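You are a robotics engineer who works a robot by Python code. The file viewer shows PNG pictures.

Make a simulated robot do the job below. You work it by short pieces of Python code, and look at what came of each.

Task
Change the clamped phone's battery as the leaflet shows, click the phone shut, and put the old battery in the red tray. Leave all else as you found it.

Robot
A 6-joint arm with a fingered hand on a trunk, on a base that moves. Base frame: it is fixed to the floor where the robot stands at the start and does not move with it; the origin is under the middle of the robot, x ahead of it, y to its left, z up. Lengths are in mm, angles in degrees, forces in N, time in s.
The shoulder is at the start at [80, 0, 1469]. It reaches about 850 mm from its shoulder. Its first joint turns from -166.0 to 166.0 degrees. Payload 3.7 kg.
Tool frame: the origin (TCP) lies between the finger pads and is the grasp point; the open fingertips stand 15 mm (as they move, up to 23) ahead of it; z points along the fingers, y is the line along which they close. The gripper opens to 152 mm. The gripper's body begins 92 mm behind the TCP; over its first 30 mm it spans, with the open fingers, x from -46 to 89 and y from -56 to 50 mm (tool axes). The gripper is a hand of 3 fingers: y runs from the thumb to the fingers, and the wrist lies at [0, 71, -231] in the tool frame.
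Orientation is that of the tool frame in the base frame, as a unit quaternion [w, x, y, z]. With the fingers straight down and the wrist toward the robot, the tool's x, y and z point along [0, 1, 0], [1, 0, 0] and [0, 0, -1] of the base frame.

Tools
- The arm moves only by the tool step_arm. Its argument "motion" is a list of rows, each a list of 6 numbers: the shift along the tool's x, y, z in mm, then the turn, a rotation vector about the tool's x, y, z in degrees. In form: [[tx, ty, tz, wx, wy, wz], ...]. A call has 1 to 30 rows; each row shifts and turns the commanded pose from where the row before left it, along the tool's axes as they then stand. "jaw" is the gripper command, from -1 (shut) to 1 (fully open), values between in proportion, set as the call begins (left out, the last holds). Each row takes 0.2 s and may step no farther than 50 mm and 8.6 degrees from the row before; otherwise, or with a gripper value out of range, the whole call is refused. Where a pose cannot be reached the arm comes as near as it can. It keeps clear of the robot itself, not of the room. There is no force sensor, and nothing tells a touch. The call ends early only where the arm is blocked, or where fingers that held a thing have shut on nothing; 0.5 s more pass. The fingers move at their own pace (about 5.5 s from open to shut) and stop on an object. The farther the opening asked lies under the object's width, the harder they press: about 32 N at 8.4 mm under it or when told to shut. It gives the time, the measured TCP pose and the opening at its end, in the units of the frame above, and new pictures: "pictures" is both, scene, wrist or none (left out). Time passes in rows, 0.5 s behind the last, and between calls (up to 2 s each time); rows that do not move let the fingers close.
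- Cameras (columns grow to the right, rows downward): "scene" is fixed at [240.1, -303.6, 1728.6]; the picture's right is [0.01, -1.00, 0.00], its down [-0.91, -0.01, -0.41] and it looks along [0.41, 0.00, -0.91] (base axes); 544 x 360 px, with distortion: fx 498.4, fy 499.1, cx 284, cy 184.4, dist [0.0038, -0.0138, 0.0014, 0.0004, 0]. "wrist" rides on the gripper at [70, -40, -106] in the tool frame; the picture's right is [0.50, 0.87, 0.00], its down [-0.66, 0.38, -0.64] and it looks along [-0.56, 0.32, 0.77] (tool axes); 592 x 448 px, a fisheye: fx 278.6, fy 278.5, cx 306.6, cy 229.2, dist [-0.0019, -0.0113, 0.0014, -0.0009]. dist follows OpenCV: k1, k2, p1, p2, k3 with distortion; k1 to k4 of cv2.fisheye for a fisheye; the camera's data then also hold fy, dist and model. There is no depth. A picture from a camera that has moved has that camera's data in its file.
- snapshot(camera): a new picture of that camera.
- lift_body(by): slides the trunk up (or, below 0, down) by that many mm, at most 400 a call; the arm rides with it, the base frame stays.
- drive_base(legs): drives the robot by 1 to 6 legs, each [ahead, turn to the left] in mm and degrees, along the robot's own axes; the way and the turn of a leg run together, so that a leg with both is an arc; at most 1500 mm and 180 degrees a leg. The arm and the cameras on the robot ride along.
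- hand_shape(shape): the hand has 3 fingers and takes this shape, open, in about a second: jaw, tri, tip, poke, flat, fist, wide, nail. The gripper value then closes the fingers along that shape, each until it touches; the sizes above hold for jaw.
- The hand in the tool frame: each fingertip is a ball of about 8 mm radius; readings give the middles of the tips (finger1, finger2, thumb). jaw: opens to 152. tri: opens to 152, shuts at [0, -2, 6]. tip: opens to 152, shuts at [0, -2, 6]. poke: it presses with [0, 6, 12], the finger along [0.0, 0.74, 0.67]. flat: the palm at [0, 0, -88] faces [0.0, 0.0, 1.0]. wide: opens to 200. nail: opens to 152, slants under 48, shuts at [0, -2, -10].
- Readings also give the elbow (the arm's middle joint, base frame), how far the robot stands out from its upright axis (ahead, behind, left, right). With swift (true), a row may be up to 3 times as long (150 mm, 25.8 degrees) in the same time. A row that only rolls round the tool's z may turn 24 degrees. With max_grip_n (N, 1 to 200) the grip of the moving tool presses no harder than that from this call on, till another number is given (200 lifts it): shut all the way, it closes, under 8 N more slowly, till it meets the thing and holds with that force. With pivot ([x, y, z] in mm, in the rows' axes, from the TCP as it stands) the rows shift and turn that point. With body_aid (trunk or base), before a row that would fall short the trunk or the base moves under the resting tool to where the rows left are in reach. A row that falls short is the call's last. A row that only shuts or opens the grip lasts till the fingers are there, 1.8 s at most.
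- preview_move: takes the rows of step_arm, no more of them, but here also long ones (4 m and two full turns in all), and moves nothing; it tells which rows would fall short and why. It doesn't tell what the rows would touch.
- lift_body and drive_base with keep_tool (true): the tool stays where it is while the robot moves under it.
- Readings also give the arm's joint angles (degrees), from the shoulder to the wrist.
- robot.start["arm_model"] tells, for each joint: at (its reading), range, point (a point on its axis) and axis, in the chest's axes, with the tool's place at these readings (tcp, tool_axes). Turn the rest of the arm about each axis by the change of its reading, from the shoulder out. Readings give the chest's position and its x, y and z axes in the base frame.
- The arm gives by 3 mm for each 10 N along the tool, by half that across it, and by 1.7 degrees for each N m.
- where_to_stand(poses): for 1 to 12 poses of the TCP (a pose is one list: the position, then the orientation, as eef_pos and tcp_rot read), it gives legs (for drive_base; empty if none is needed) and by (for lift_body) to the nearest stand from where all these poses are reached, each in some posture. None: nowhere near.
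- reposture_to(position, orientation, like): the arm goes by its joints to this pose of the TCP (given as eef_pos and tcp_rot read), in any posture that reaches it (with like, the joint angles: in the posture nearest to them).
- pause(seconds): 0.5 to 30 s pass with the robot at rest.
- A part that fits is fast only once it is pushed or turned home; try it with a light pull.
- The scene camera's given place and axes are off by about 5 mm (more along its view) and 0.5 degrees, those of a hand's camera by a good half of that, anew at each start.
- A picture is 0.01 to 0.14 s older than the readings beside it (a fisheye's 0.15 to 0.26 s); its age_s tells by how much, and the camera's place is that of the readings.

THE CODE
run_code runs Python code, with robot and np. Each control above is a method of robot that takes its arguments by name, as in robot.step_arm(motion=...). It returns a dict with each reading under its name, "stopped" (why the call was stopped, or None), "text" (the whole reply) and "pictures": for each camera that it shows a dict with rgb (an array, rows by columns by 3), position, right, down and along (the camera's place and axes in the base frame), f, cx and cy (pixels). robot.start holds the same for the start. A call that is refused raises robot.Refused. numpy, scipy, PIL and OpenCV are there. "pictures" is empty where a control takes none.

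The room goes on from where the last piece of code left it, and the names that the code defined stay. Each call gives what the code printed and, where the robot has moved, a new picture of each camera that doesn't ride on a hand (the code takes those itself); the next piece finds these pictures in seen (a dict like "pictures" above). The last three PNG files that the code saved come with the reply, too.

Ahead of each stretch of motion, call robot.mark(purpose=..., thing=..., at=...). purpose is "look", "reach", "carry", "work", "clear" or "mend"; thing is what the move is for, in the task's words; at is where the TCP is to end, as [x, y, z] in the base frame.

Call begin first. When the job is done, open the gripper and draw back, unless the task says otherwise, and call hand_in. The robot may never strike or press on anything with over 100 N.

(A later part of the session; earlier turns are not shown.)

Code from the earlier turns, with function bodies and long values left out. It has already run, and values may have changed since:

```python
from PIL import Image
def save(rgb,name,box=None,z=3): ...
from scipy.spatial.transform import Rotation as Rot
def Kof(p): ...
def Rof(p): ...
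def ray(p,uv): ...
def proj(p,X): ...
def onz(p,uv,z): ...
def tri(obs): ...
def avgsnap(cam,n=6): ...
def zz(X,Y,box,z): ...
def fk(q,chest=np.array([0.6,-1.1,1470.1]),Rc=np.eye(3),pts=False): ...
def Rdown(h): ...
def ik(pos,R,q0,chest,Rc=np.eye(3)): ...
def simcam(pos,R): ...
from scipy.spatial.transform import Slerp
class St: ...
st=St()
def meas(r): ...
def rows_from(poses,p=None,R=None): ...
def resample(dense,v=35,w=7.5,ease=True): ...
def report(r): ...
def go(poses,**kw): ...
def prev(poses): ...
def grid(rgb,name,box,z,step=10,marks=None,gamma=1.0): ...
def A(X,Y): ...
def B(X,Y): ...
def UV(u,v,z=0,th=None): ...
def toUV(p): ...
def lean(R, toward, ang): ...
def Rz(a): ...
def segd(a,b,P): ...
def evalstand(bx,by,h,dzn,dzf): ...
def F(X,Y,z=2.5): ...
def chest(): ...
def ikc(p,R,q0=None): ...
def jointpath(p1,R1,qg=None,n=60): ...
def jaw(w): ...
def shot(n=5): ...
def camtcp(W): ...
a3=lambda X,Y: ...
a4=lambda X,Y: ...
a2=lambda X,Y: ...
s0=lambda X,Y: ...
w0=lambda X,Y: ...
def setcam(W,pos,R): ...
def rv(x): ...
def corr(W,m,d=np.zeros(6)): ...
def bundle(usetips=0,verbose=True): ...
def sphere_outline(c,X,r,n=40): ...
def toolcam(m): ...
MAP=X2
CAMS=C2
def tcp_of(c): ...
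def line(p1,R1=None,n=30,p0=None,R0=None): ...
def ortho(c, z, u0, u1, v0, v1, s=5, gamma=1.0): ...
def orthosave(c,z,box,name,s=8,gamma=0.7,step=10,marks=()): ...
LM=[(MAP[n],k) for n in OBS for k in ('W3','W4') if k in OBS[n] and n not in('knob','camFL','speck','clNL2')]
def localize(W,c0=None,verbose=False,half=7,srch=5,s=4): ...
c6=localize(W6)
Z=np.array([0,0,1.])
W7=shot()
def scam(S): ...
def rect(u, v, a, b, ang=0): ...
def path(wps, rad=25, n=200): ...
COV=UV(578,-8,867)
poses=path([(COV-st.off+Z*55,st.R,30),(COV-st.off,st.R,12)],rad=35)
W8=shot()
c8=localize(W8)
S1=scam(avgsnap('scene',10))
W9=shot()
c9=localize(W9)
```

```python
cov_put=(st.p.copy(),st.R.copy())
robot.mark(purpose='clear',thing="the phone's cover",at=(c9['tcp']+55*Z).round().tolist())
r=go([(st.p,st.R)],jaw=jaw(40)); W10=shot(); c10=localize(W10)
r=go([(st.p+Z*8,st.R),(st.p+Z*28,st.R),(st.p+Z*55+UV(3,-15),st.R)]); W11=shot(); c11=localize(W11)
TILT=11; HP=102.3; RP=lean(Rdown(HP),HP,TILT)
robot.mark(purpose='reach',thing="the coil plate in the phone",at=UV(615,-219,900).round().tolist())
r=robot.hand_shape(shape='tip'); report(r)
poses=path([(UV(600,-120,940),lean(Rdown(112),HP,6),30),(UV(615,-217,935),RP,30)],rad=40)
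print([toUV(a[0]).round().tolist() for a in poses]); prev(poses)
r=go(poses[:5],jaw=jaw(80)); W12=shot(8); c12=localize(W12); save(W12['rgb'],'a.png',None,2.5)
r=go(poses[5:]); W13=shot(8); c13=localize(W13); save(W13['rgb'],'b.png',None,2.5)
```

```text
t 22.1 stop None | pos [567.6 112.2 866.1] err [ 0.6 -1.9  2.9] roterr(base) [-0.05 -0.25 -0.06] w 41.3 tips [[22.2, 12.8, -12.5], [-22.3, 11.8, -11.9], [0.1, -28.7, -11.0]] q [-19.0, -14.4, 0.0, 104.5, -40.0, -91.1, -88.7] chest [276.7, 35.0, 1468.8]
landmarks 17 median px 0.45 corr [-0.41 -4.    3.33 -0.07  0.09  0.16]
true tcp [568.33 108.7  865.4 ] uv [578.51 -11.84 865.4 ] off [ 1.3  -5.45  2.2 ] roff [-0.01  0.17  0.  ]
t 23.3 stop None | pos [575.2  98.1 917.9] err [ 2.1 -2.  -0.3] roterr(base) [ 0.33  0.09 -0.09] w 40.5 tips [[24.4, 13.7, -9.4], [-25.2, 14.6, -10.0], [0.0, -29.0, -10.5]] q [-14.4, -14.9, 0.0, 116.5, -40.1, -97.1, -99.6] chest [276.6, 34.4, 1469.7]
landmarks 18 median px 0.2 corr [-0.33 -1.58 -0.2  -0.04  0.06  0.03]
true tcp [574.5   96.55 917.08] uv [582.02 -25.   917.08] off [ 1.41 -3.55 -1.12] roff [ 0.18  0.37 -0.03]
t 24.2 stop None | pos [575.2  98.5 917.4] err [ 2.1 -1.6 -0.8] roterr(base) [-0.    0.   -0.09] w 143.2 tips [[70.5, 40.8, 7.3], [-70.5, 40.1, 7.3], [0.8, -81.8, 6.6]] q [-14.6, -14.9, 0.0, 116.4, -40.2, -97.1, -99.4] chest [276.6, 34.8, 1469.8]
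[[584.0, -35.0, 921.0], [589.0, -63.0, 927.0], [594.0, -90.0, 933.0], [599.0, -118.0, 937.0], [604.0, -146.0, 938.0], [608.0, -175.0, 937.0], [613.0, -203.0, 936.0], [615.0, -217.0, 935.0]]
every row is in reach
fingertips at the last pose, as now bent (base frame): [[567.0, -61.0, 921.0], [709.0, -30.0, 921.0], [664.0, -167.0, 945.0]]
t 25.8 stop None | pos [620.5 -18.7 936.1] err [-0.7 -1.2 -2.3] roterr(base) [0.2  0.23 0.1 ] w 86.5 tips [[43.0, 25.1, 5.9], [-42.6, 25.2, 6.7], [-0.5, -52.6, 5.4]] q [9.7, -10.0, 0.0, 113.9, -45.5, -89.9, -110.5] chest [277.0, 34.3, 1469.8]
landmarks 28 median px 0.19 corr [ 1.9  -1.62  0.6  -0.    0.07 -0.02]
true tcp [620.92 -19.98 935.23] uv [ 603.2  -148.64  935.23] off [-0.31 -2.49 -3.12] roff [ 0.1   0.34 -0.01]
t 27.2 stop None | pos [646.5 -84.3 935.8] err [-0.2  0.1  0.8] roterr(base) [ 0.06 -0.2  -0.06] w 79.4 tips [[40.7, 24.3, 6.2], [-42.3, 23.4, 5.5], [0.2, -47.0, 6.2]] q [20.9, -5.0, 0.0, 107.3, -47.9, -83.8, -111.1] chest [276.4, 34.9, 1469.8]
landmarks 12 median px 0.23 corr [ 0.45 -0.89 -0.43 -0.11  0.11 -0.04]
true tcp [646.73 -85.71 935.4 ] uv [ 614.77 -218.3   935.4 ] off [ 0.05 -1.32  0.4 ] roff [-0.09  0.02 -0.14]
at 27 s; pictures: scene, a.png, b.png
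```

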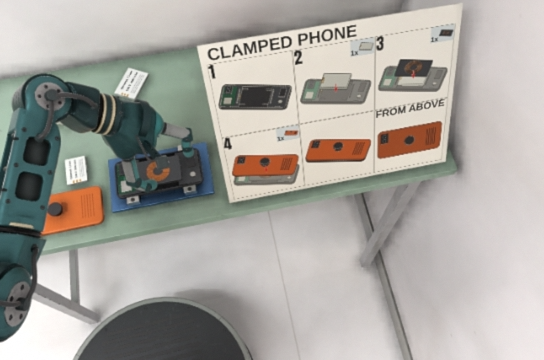

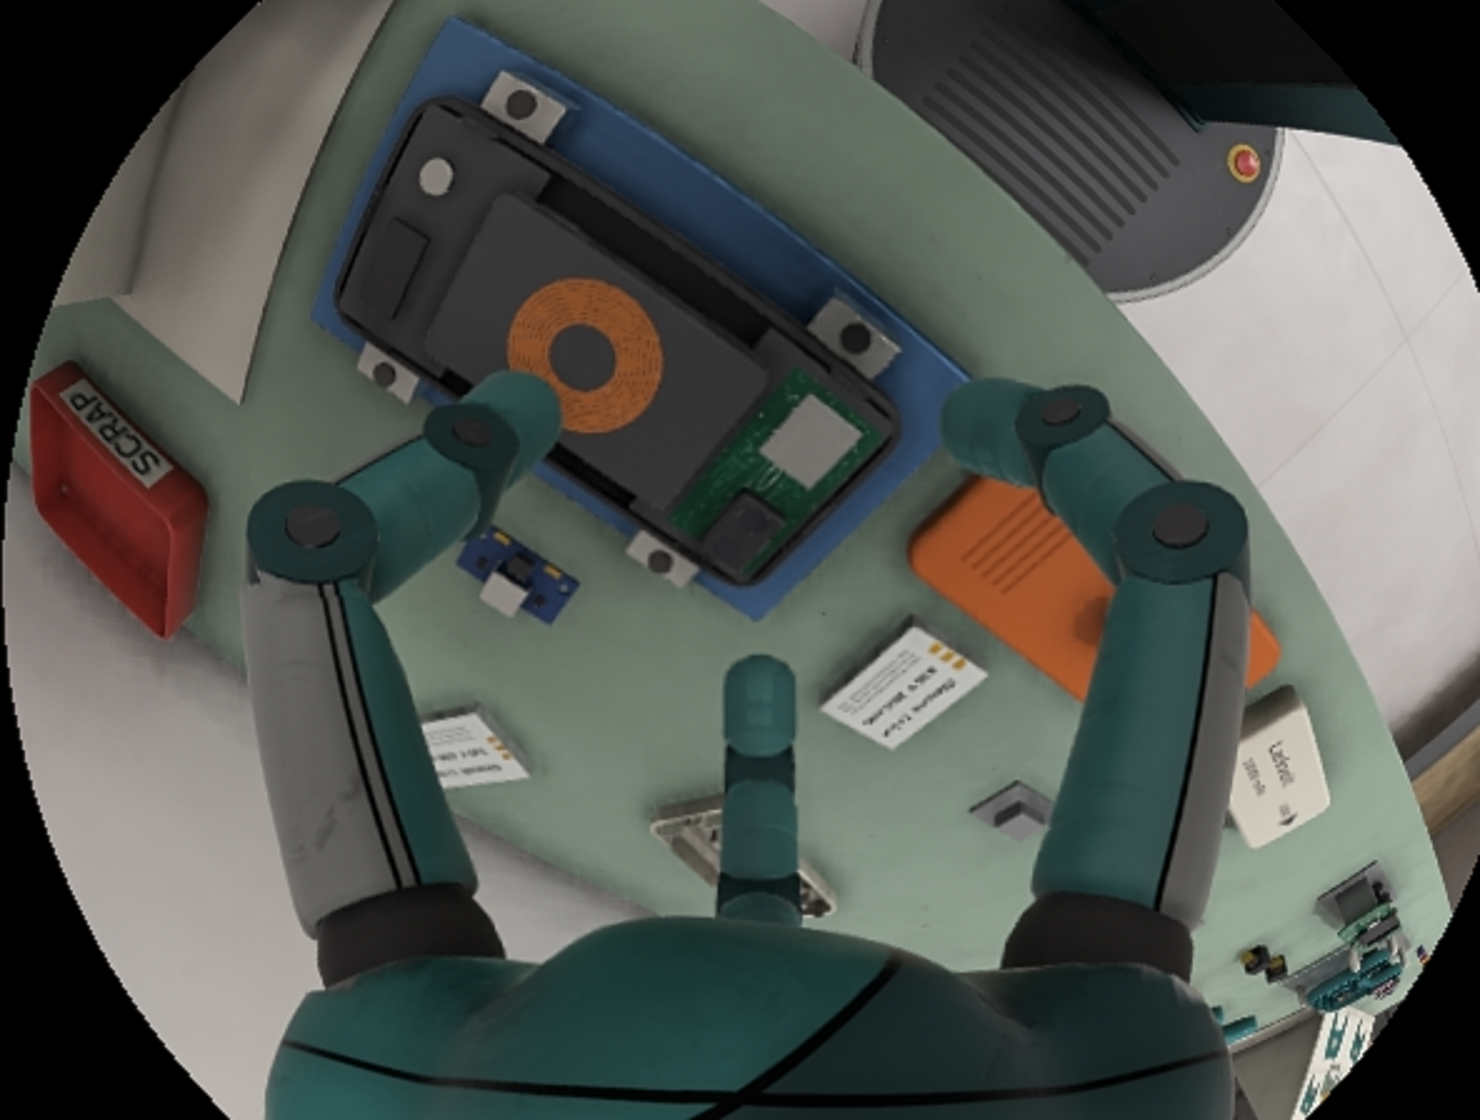

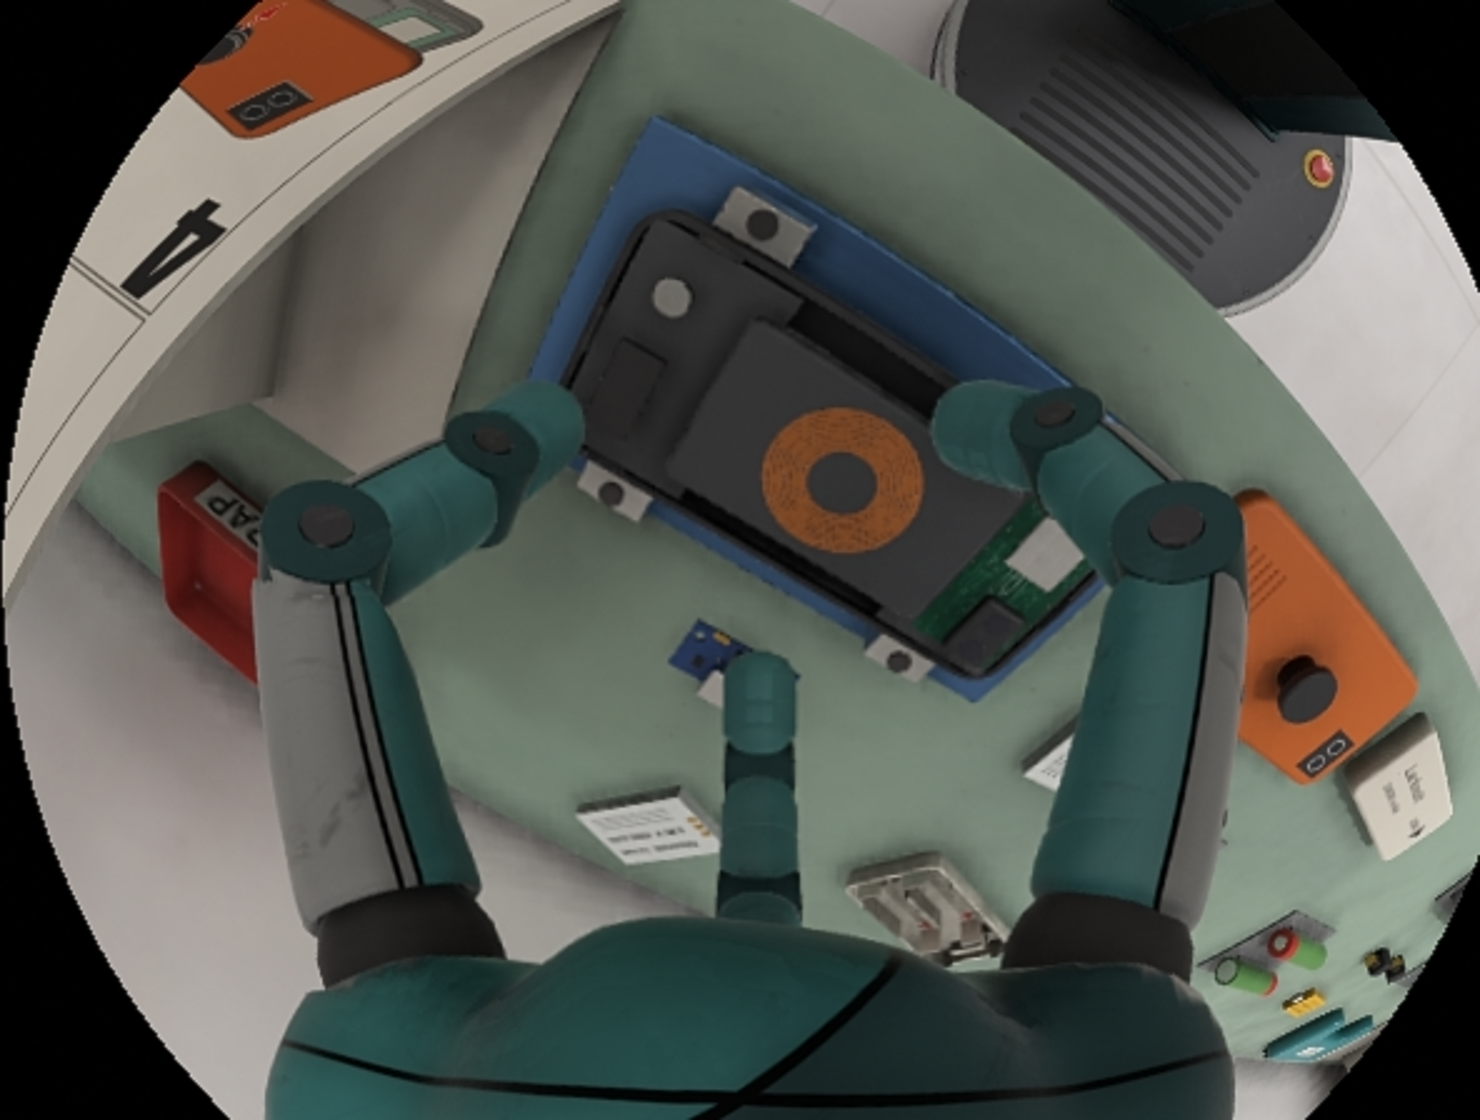

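```python
def bright(c,lo=5,hi=95):
    d=dict(c); d['rgb']=np.clip((c['rgb'].astype(float)-lo)*255/(hi-lo),0,255).astype(np.uint8); return d
W13=shot(20); c13=setcam(W13,c13['position'],Rof(c13)); c13['tcp'],c13['Rt']=tcp_of(c13)
kc,e=tri([(c12,F(582,357)),(c13,F(842,483))]); print(toUV(kc),e)
kd,e=tri([(c12,F(436,177)),(c13,F(672,298))]); print(toUV(kd),e)
PB=(565,665,-290,-120)
orthosave(bright(c12),kc[2],PB,'a.png',9,0.8); orthosave(bright(c13),kc[2],PB,'b.png',9,0.8)
grid(bright(c8)['rgb'],'c.png',(0,0,150,200),6,20,gamma=0.8)
```

```text
[ 615.11 -202.64  888.9 ] [0.06, 0.06]
[ 598.25 -264.37  883.97] [0.04, 0.04]
at 27 s; pictures: a.png, b.png, c.png
```

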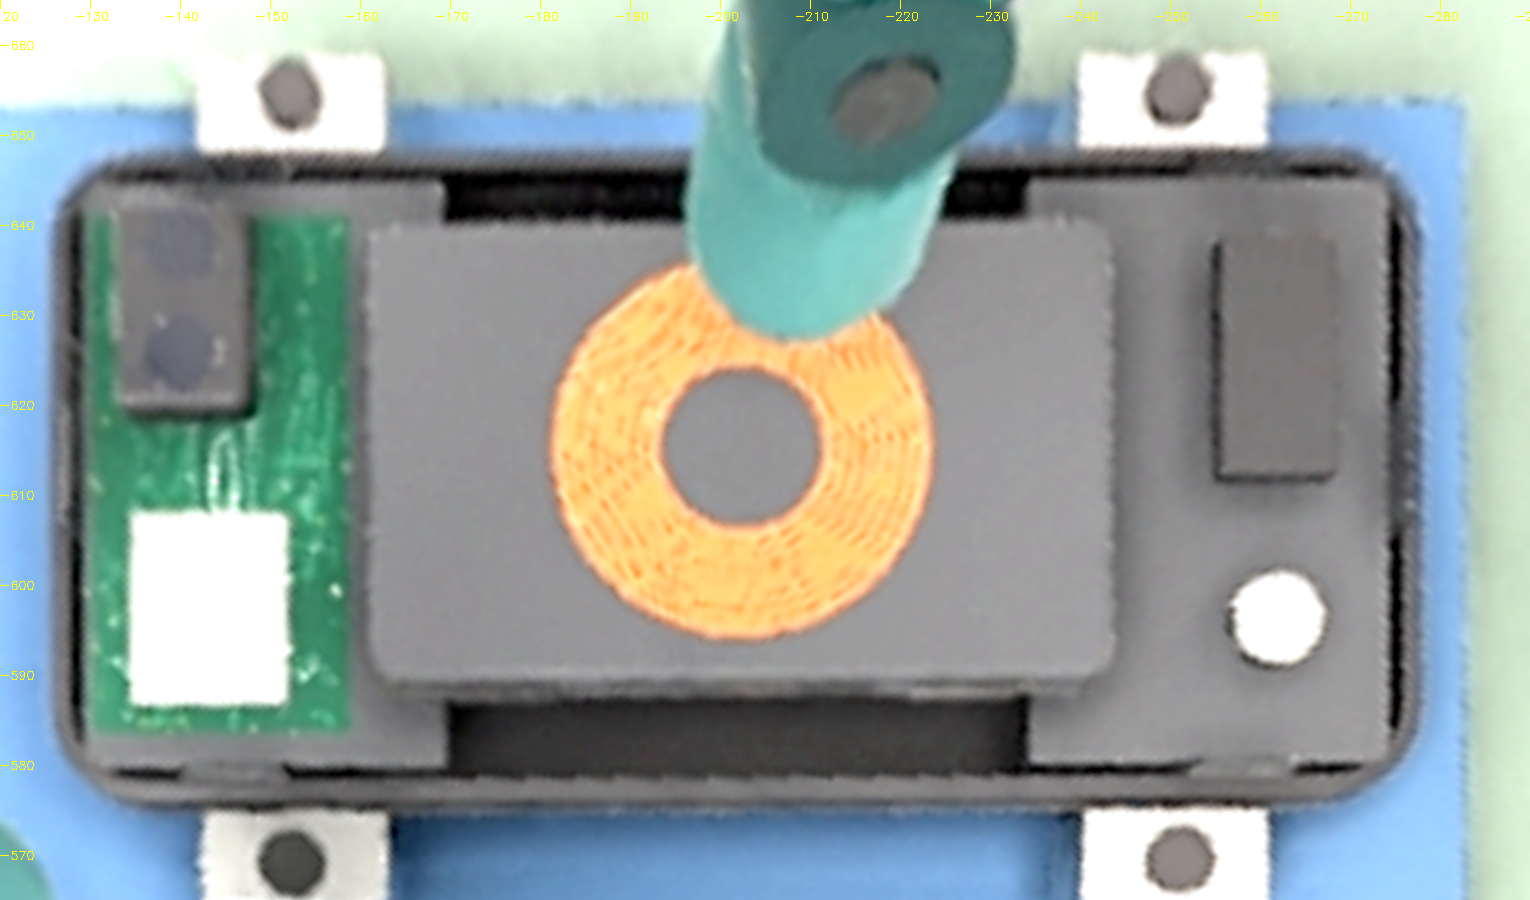

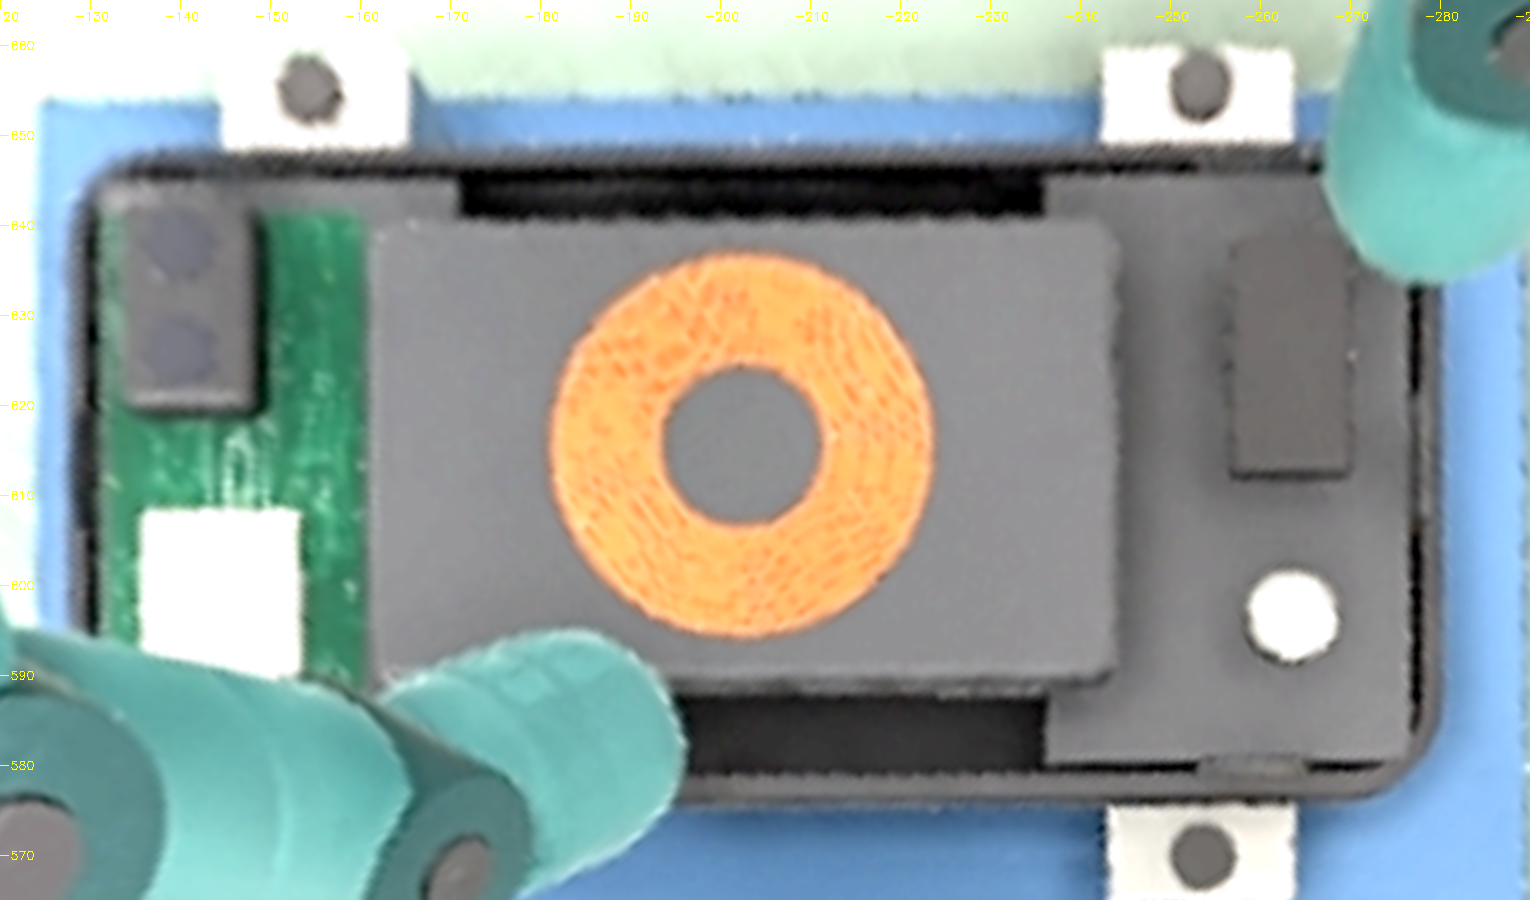

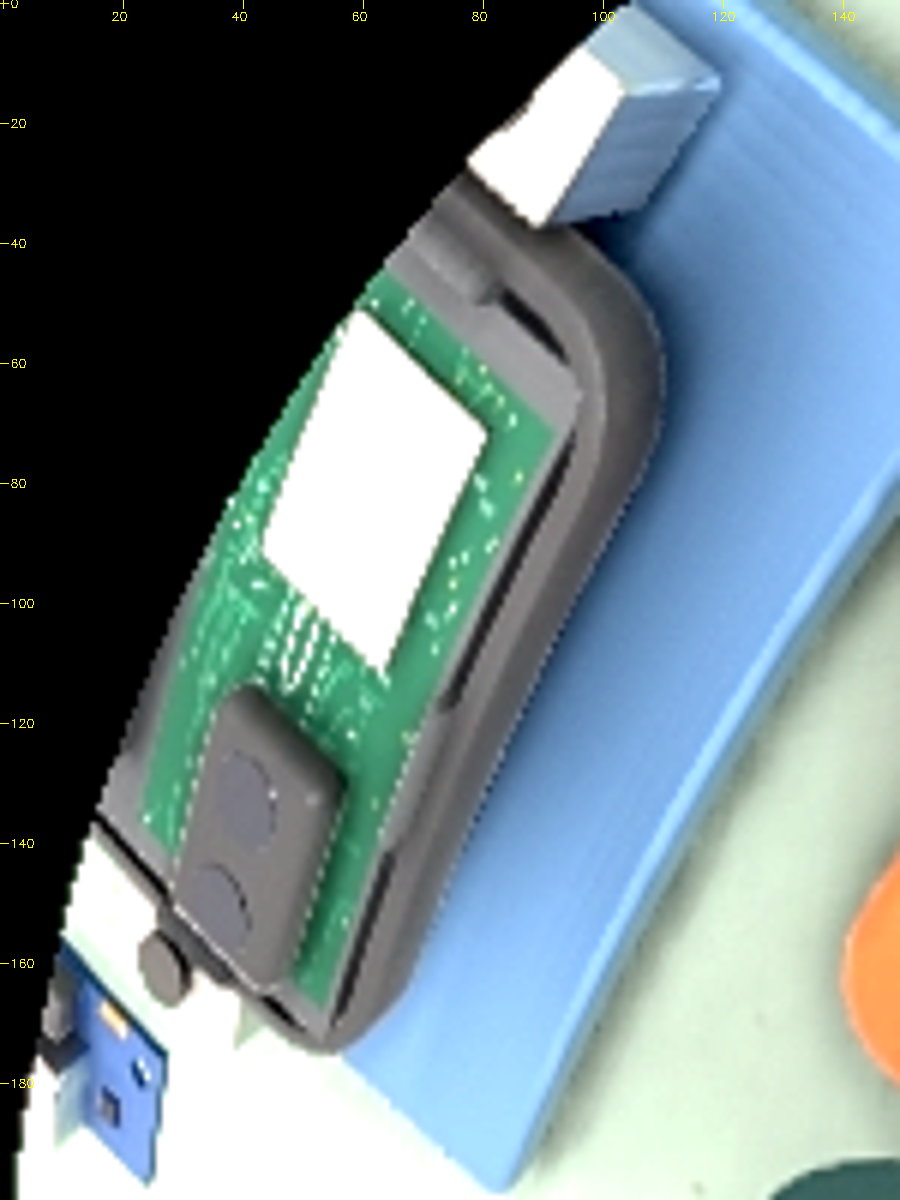

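```python
CAMS['c12']=c12; CAMS['c13']=c13
for n in ('scrFL','scrFR','scrNR','scrNL','plFL','plNR','b1c','usb1','usb2','b2d','b2p','foot'):
    LM.append((MAP[n],'c12'))
for n in ('scrFL','scrFR','scrNR','plFL','plNR','b2d','b2c','b2b'):
    LM.append((MAP[n],'c13'))
LM+= [(kd,'c13'),(kd,'c12')]
def G(w): return np.array([0,(w/2+8)/2,6.])
def pinch(c,w): return toUV(c['tcp']+c['Rt']@G(w))
def tipsUV(c): return np.array([toUV(c['tcp']+c['Rt']@np.array(t)) for t in c['r']['fingertips']])
HP=102.5; RP=lean(Rdown(HP),HP,TILT)
st.off=c13['tcp']-st.p
PL=np.array([615.2,-202.6])
tgt=UV(*PL,896)-RP@G(60)
robot.mark(purpose='reach',thing="the coil plate in the phone",at=(tgt-4.5*Z).round().tolist())
r=go(resample(line(tgt-st.off,RP),v=np.linspace(14,6,30)),jaw=jaw(68)); W14=shot(10); c14=localize(W14); print(pinch(c14,60),tipsUV(c14))
save(W14['rgb'],'a.png',None,2.5); grid(bright(c14)['rgb'],'b.png',(190,110,450,330),6,20,gamma=0.8)
```

```text
t 28.5 stop None | pos [648.6 -87.  904. ] err [ 1.  -1.  -1.1] roterr(base) [-0.07 -0.1  -0.27] w 66.7 tips [[36.6, 21.3, 5.7], [-36.9, 21.0, 6.5], [0.2, -41.9, 5.8]] q [21.4, -4.7, 0.0, 100.7, -48.5, -79.3, -106.7] chest [276.6, 34.7, 1469.8]
landmarks 23 median px 0.22 corr [-0.88  1.87  1.67 -0.11  0.11  0.07]
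true tcp [647.83 -87.19 907.74] uv [ 615.55 -219.97  907.74] off [ 0.21 -1.15  2.63] roff [-0.14  0.14 -0.3 ]
[ 615.46 -202.49  898.2 ] [[ 578.85 -200.3   898.15]
 [ 652.35 -200.49  897.21]
 [ 615.5  -262.21  910.12]]
at 28 s; pictures: scene, a.png, b.png
```

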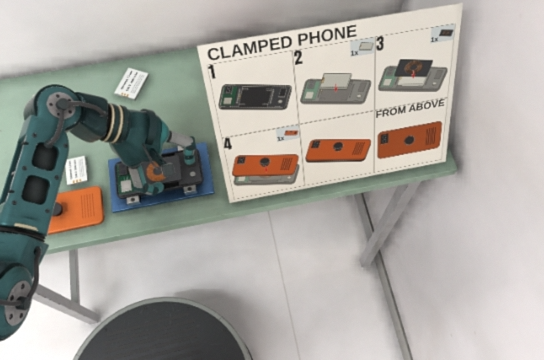

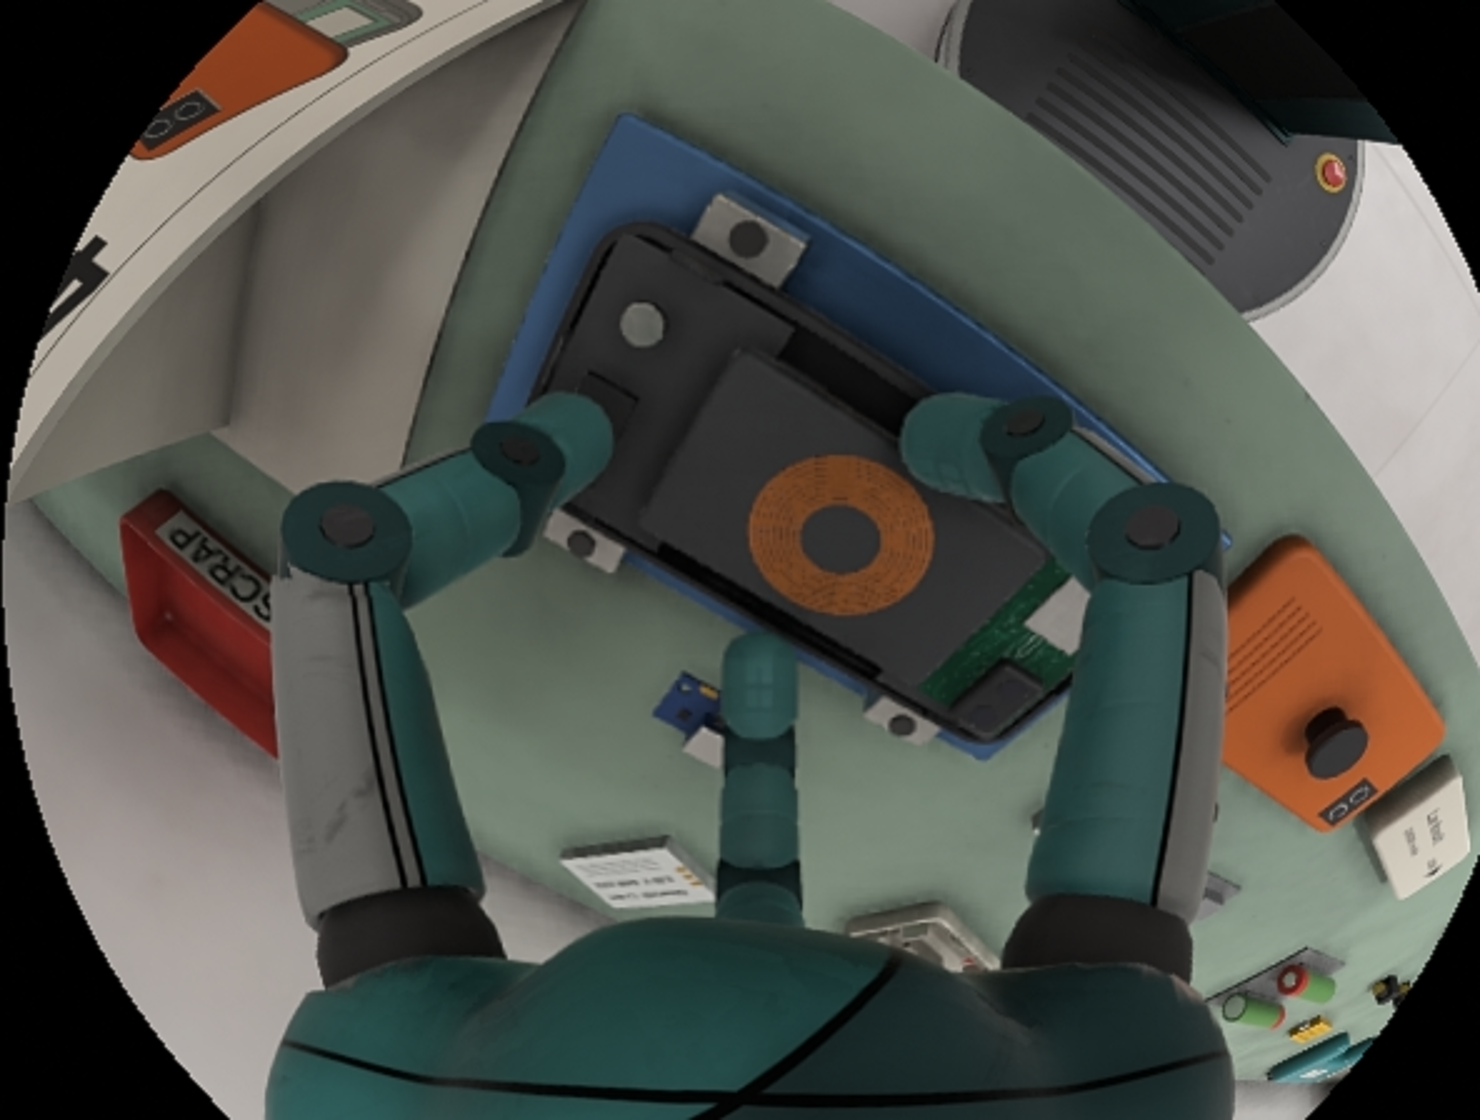

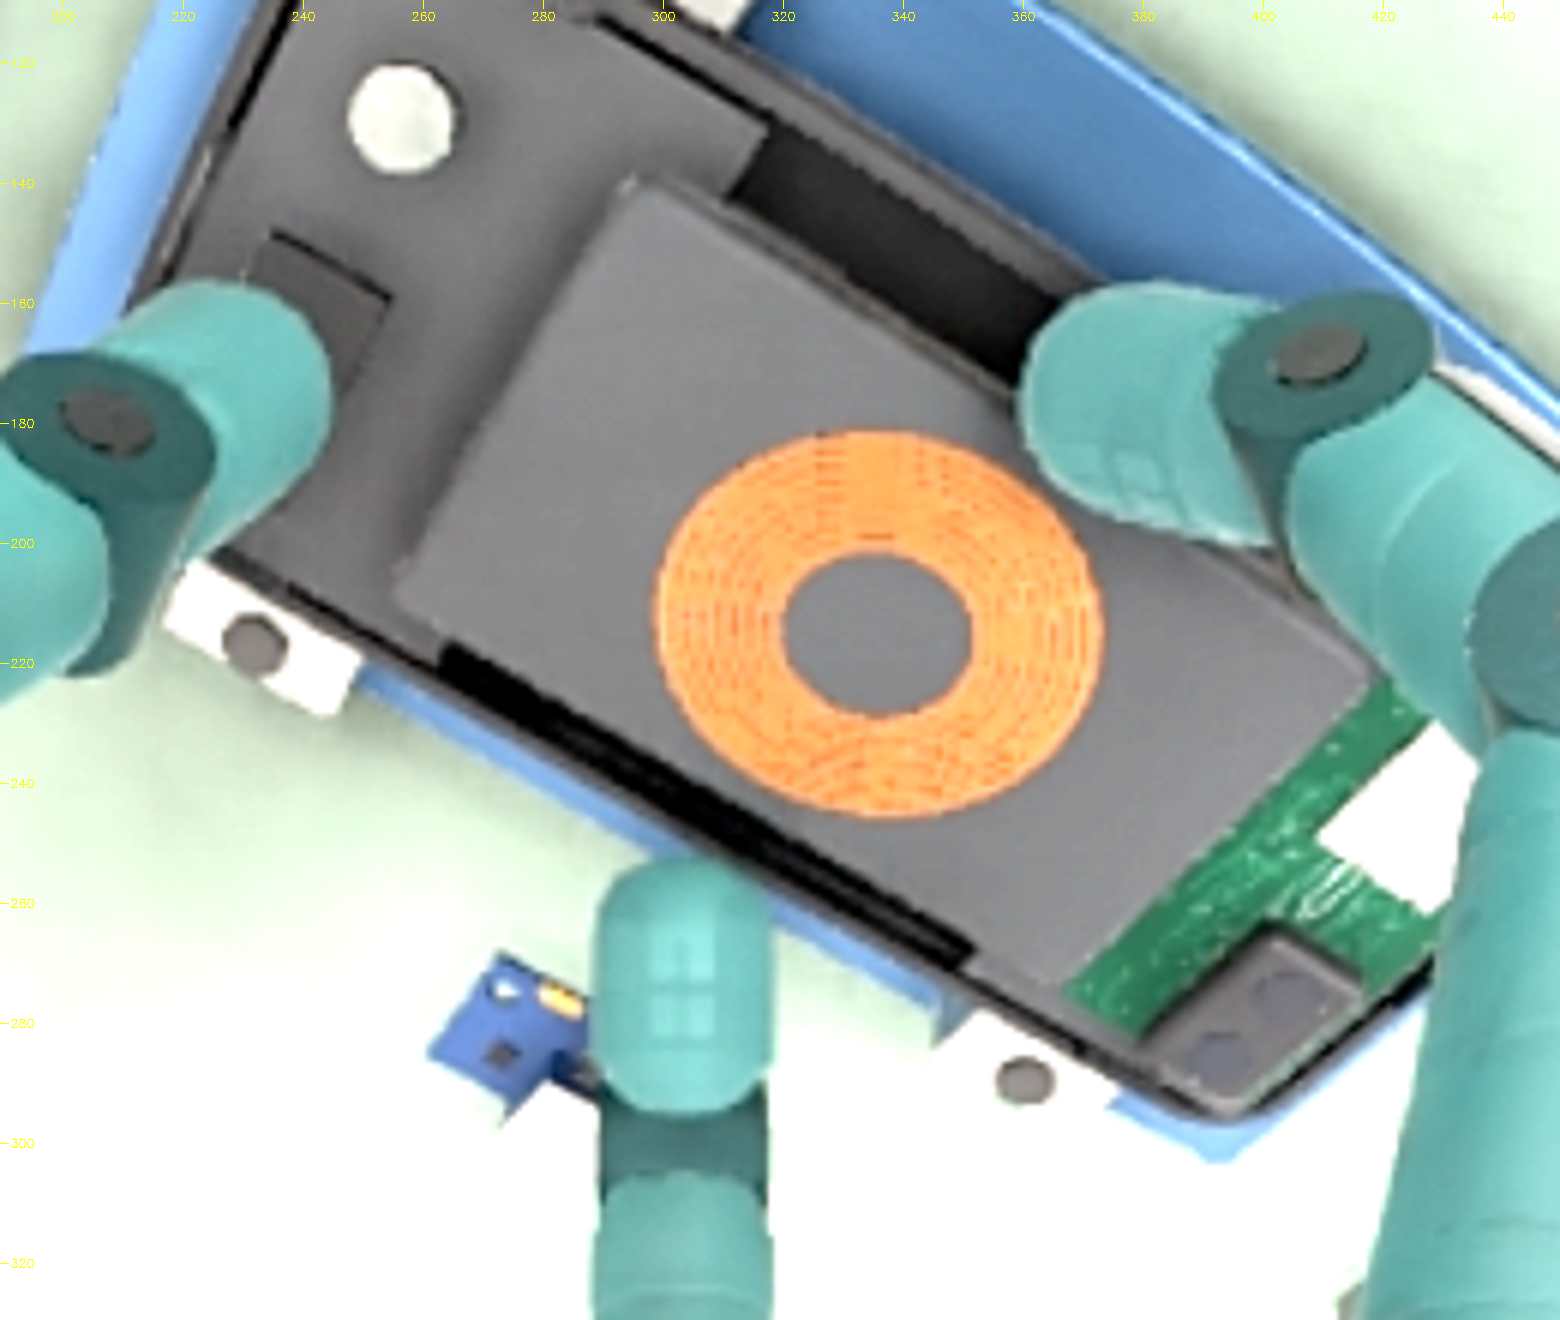

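```python
def nudge(duv,n=None,R=None,**kw):
    d=UV(*duv); n=n or max(1,int(np.ceil(np.linalg.norm(d)/3.5))); return go(line(st.p+d,R,n+1)[1:],**kw)
def look(w=60,n=8,box=(190,110,450,330),hi=95):
    W=shot(n); c=localize(W); print('pinch',pinch(c,w),'tips',tipsUV(c).round(1).tolist())
    save(W['rgb'],'a.png',None,2.0); grid(bright(c,5,hi)['rgb'],'b.png',box,5,20,gamma=0.8); return c
r=nudge(np.r_[PL,891.2]-pinch(c14,60)); c15=look()
```

```text
t 29.5 stop None | pos [648.7 -86.4 902.9] err [ 1.3 -0.2  4.8] roterr(base) [-0.03 -0.44 -0.24] w 67.0 tips [[36.6, 21.3, 5.7], [-34.6, 19.8, 6.0], [0.2, -41.9, 5.8]] q [21.5, -4.8, 0.0, 99.7, -48.5, -78.3, -105.8] chest [277.3, 34.7, 1469.4]
landmarks 22 median px 0.15 corr [ 0.58 -1.06  0.56 -0.2   0.06  0.1 ]
true tcp [648.08 -88.47 901.8 ] uv [ 615.53 -221.28  901.8 ] off [ 0.69 -2.26  3.69] roff [-0.12 -0.27 -0.28]
pinch [ 615.5  -203.8   892.24] tips [[578.9, -201.6, 891.9], [650.1, -202.9, 892.2], [615.5, -263.5, 904.2]]
at 30 s; pictures: scene, a.png, b.png
```

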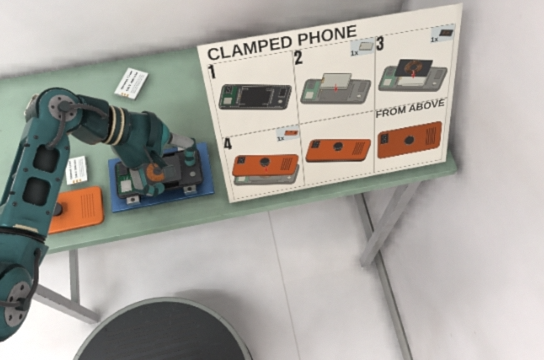

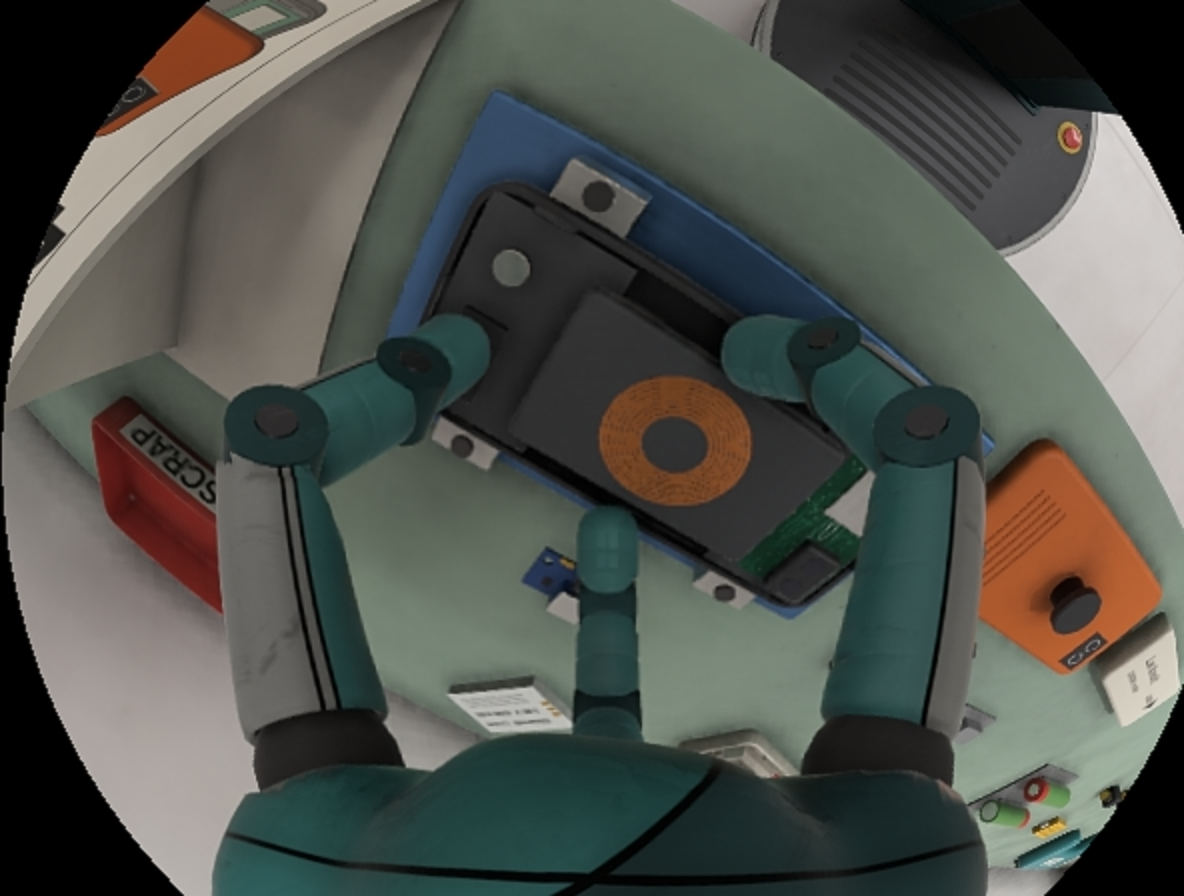

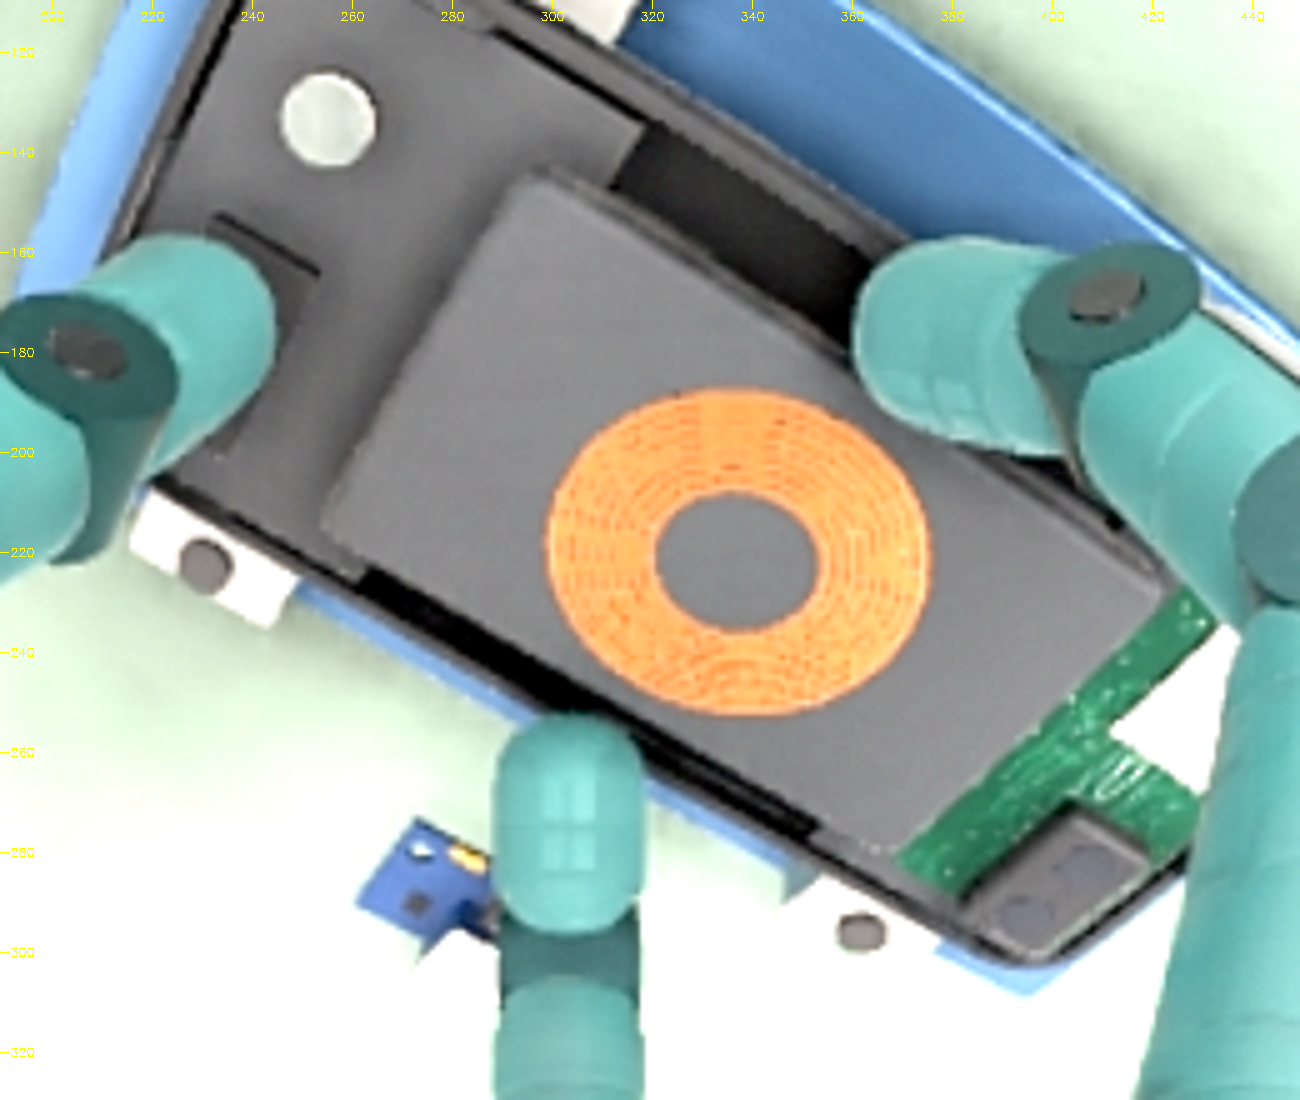

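```python
r=go([(st.p,st.R)],jaw=jaw(50),max_grip_n=12); c16=look()
```

```text
t 34.7 stop None | pos [647.5 -87.6 899.6] err [ 0.1 -1.4  1.5] roterr(base) [-0.05 -0.22 -0.37] w 56.1 tips [[32.0, 18.3, 6.3], [-31.0, 18.3, 5.7], [-0.4, -32.4, 4.2]] q [21.4, -4.8, 0.0, 99.4, -48.6, -78.3, -105.6] chest [276.8, 36.2, 1469.1]
landmarks 20 median px 0.2 corr [-0.98 -1.33  1.83 -0.07  0.16  0.17]
true tcp [647.41 -88.14 899.66] uv [ 614.94 -220.82  899.66] off [ 0.02 -1.94  1.54] roff [-0.06 -0.05 -0.31]
pinch [ 614.88 -203.33  890.12] tips [[582.9, -204.2, 889.9], [645.9, -203.9, 890.6], [615.4, -253.4, 901.8]]
at 37 s; pictures: scene, a.png, b.png
```

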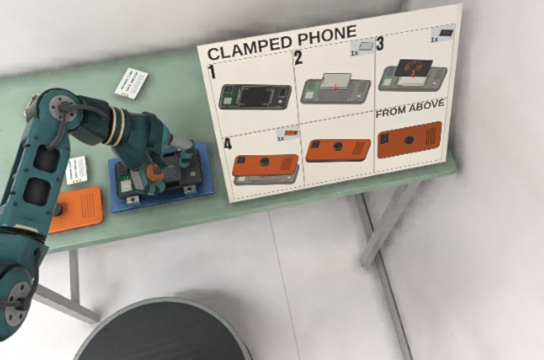

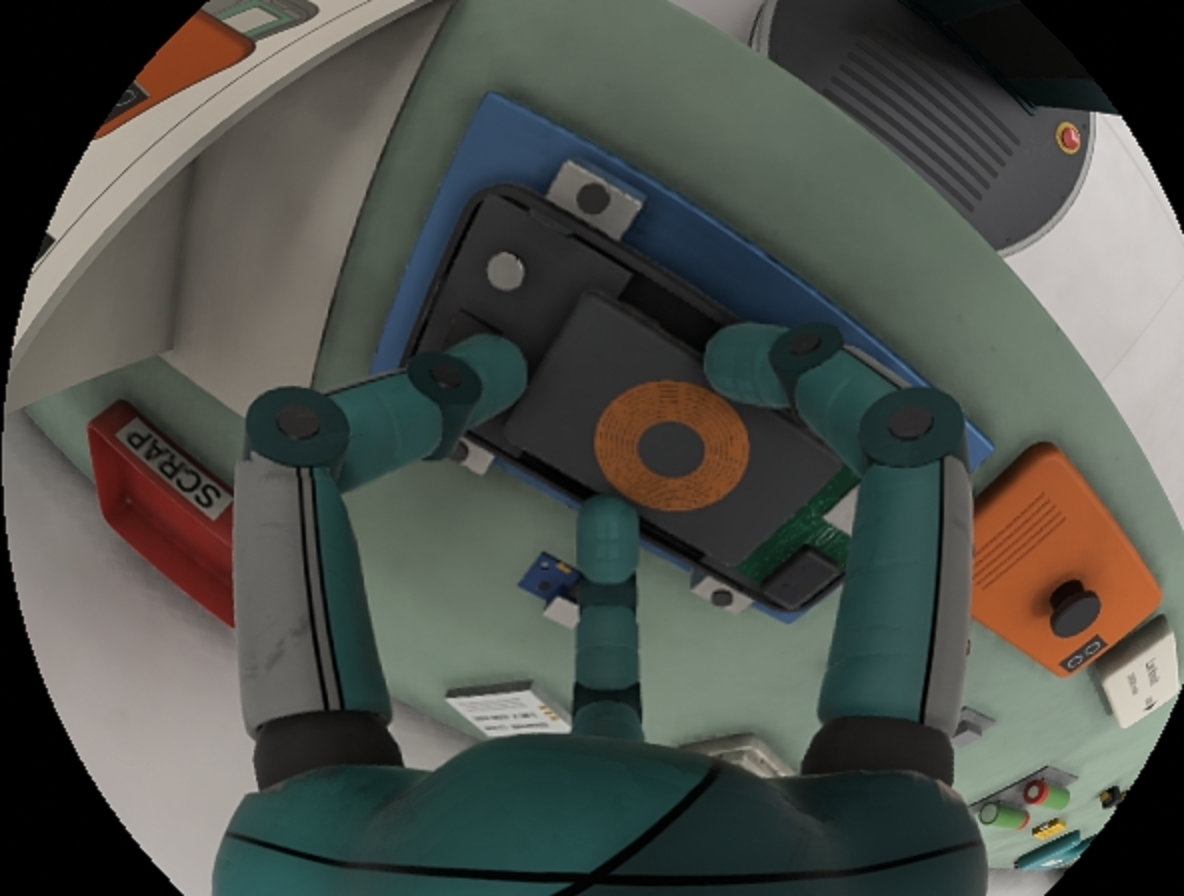

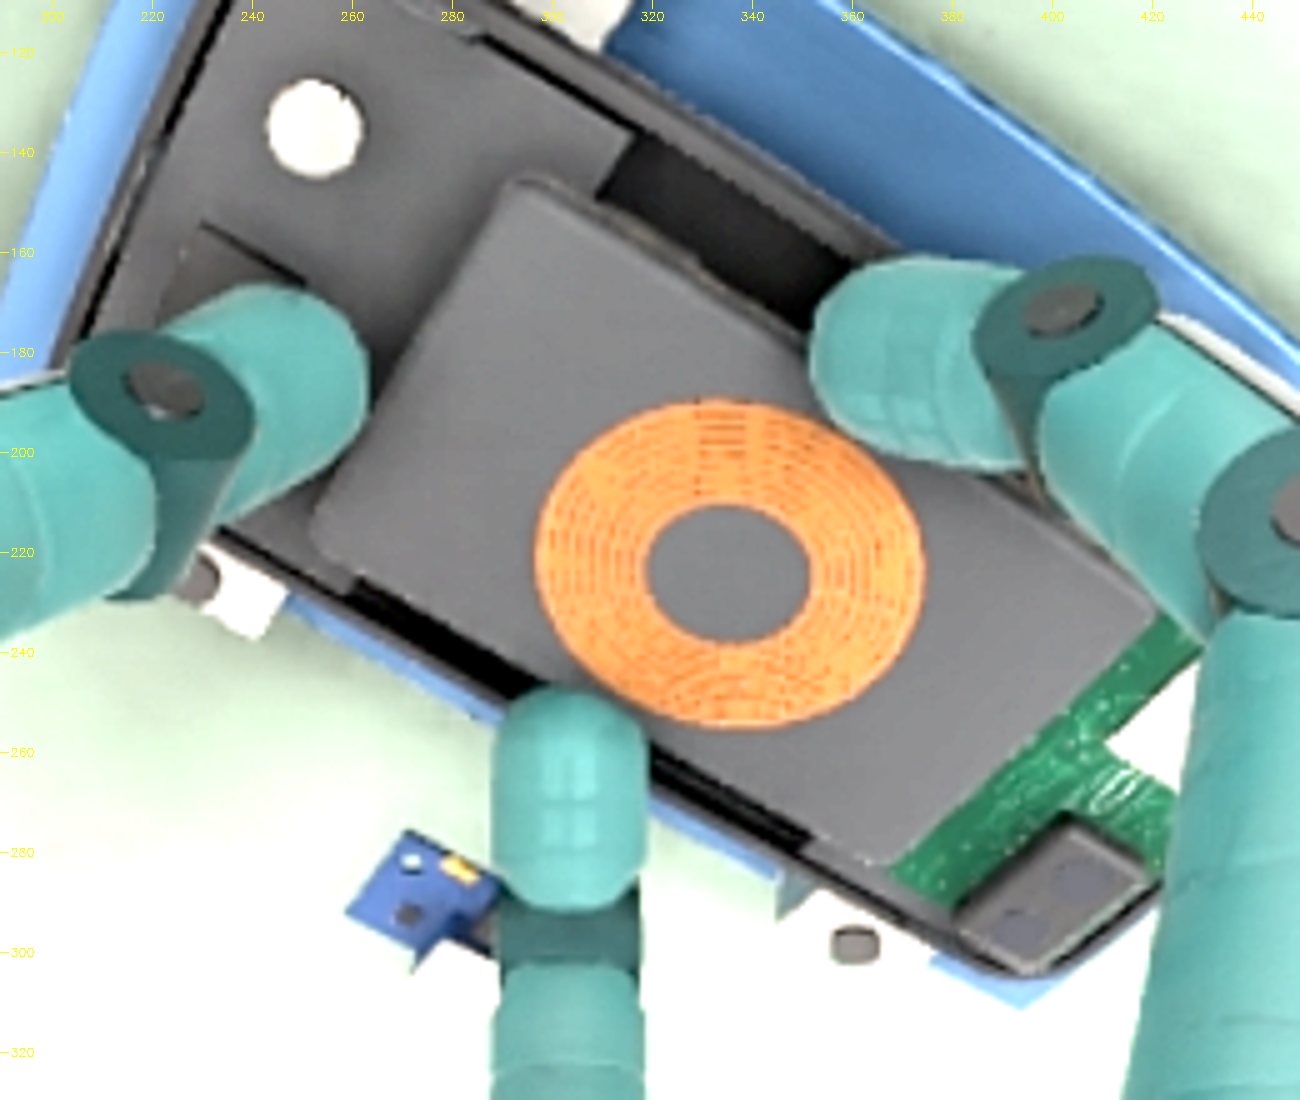

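```python
coil_pick=(st.p.copy(),st.R.copy())
robot.mark(purpose='work',thing="lift the coil plate out of the phone",at=(c16['tcp']+22*Z).round().tolist())
r=go([(st.p+Z*h,st.R) for h in (2,4,6,8,11,16,23)]); c17=look()
```

```text
t 39.3 stop None | pos [646.7 -85.7 920. ] err [-0.7  0.5 -1.1] roterr(base) [ 0.06 -0.2  -0.26] w 49.2 tips [[28.6, 17.2, 6.4], [-27.6, 16.2, 6.1], [-0.3, -32.9, 6.7]] q [21.4, -5.1, 0.0, 104.3, -48.1, -81.4, -109.1] chest [277.0, 34.7, 1468.2]
landmarks 22 median px 0.15 corr [ 0.71 -0.89 -0.05 -0.05  0.08  0.  ]
true tcp [646.51 -88.32 920.76] uv [ 614.02 -220.81  920.76] off [-0.88 -2.11 -0.36] roff [-0.    0.   -0.33]
pinch [ 613.97 -203.3   911.24] tips [[585.4, -205.2, 911.2], [641.6, -206.0, 911.7], [614.4, -254.4, 920.5]]
at 39 s; pictures: scene, a.png, b.png
```

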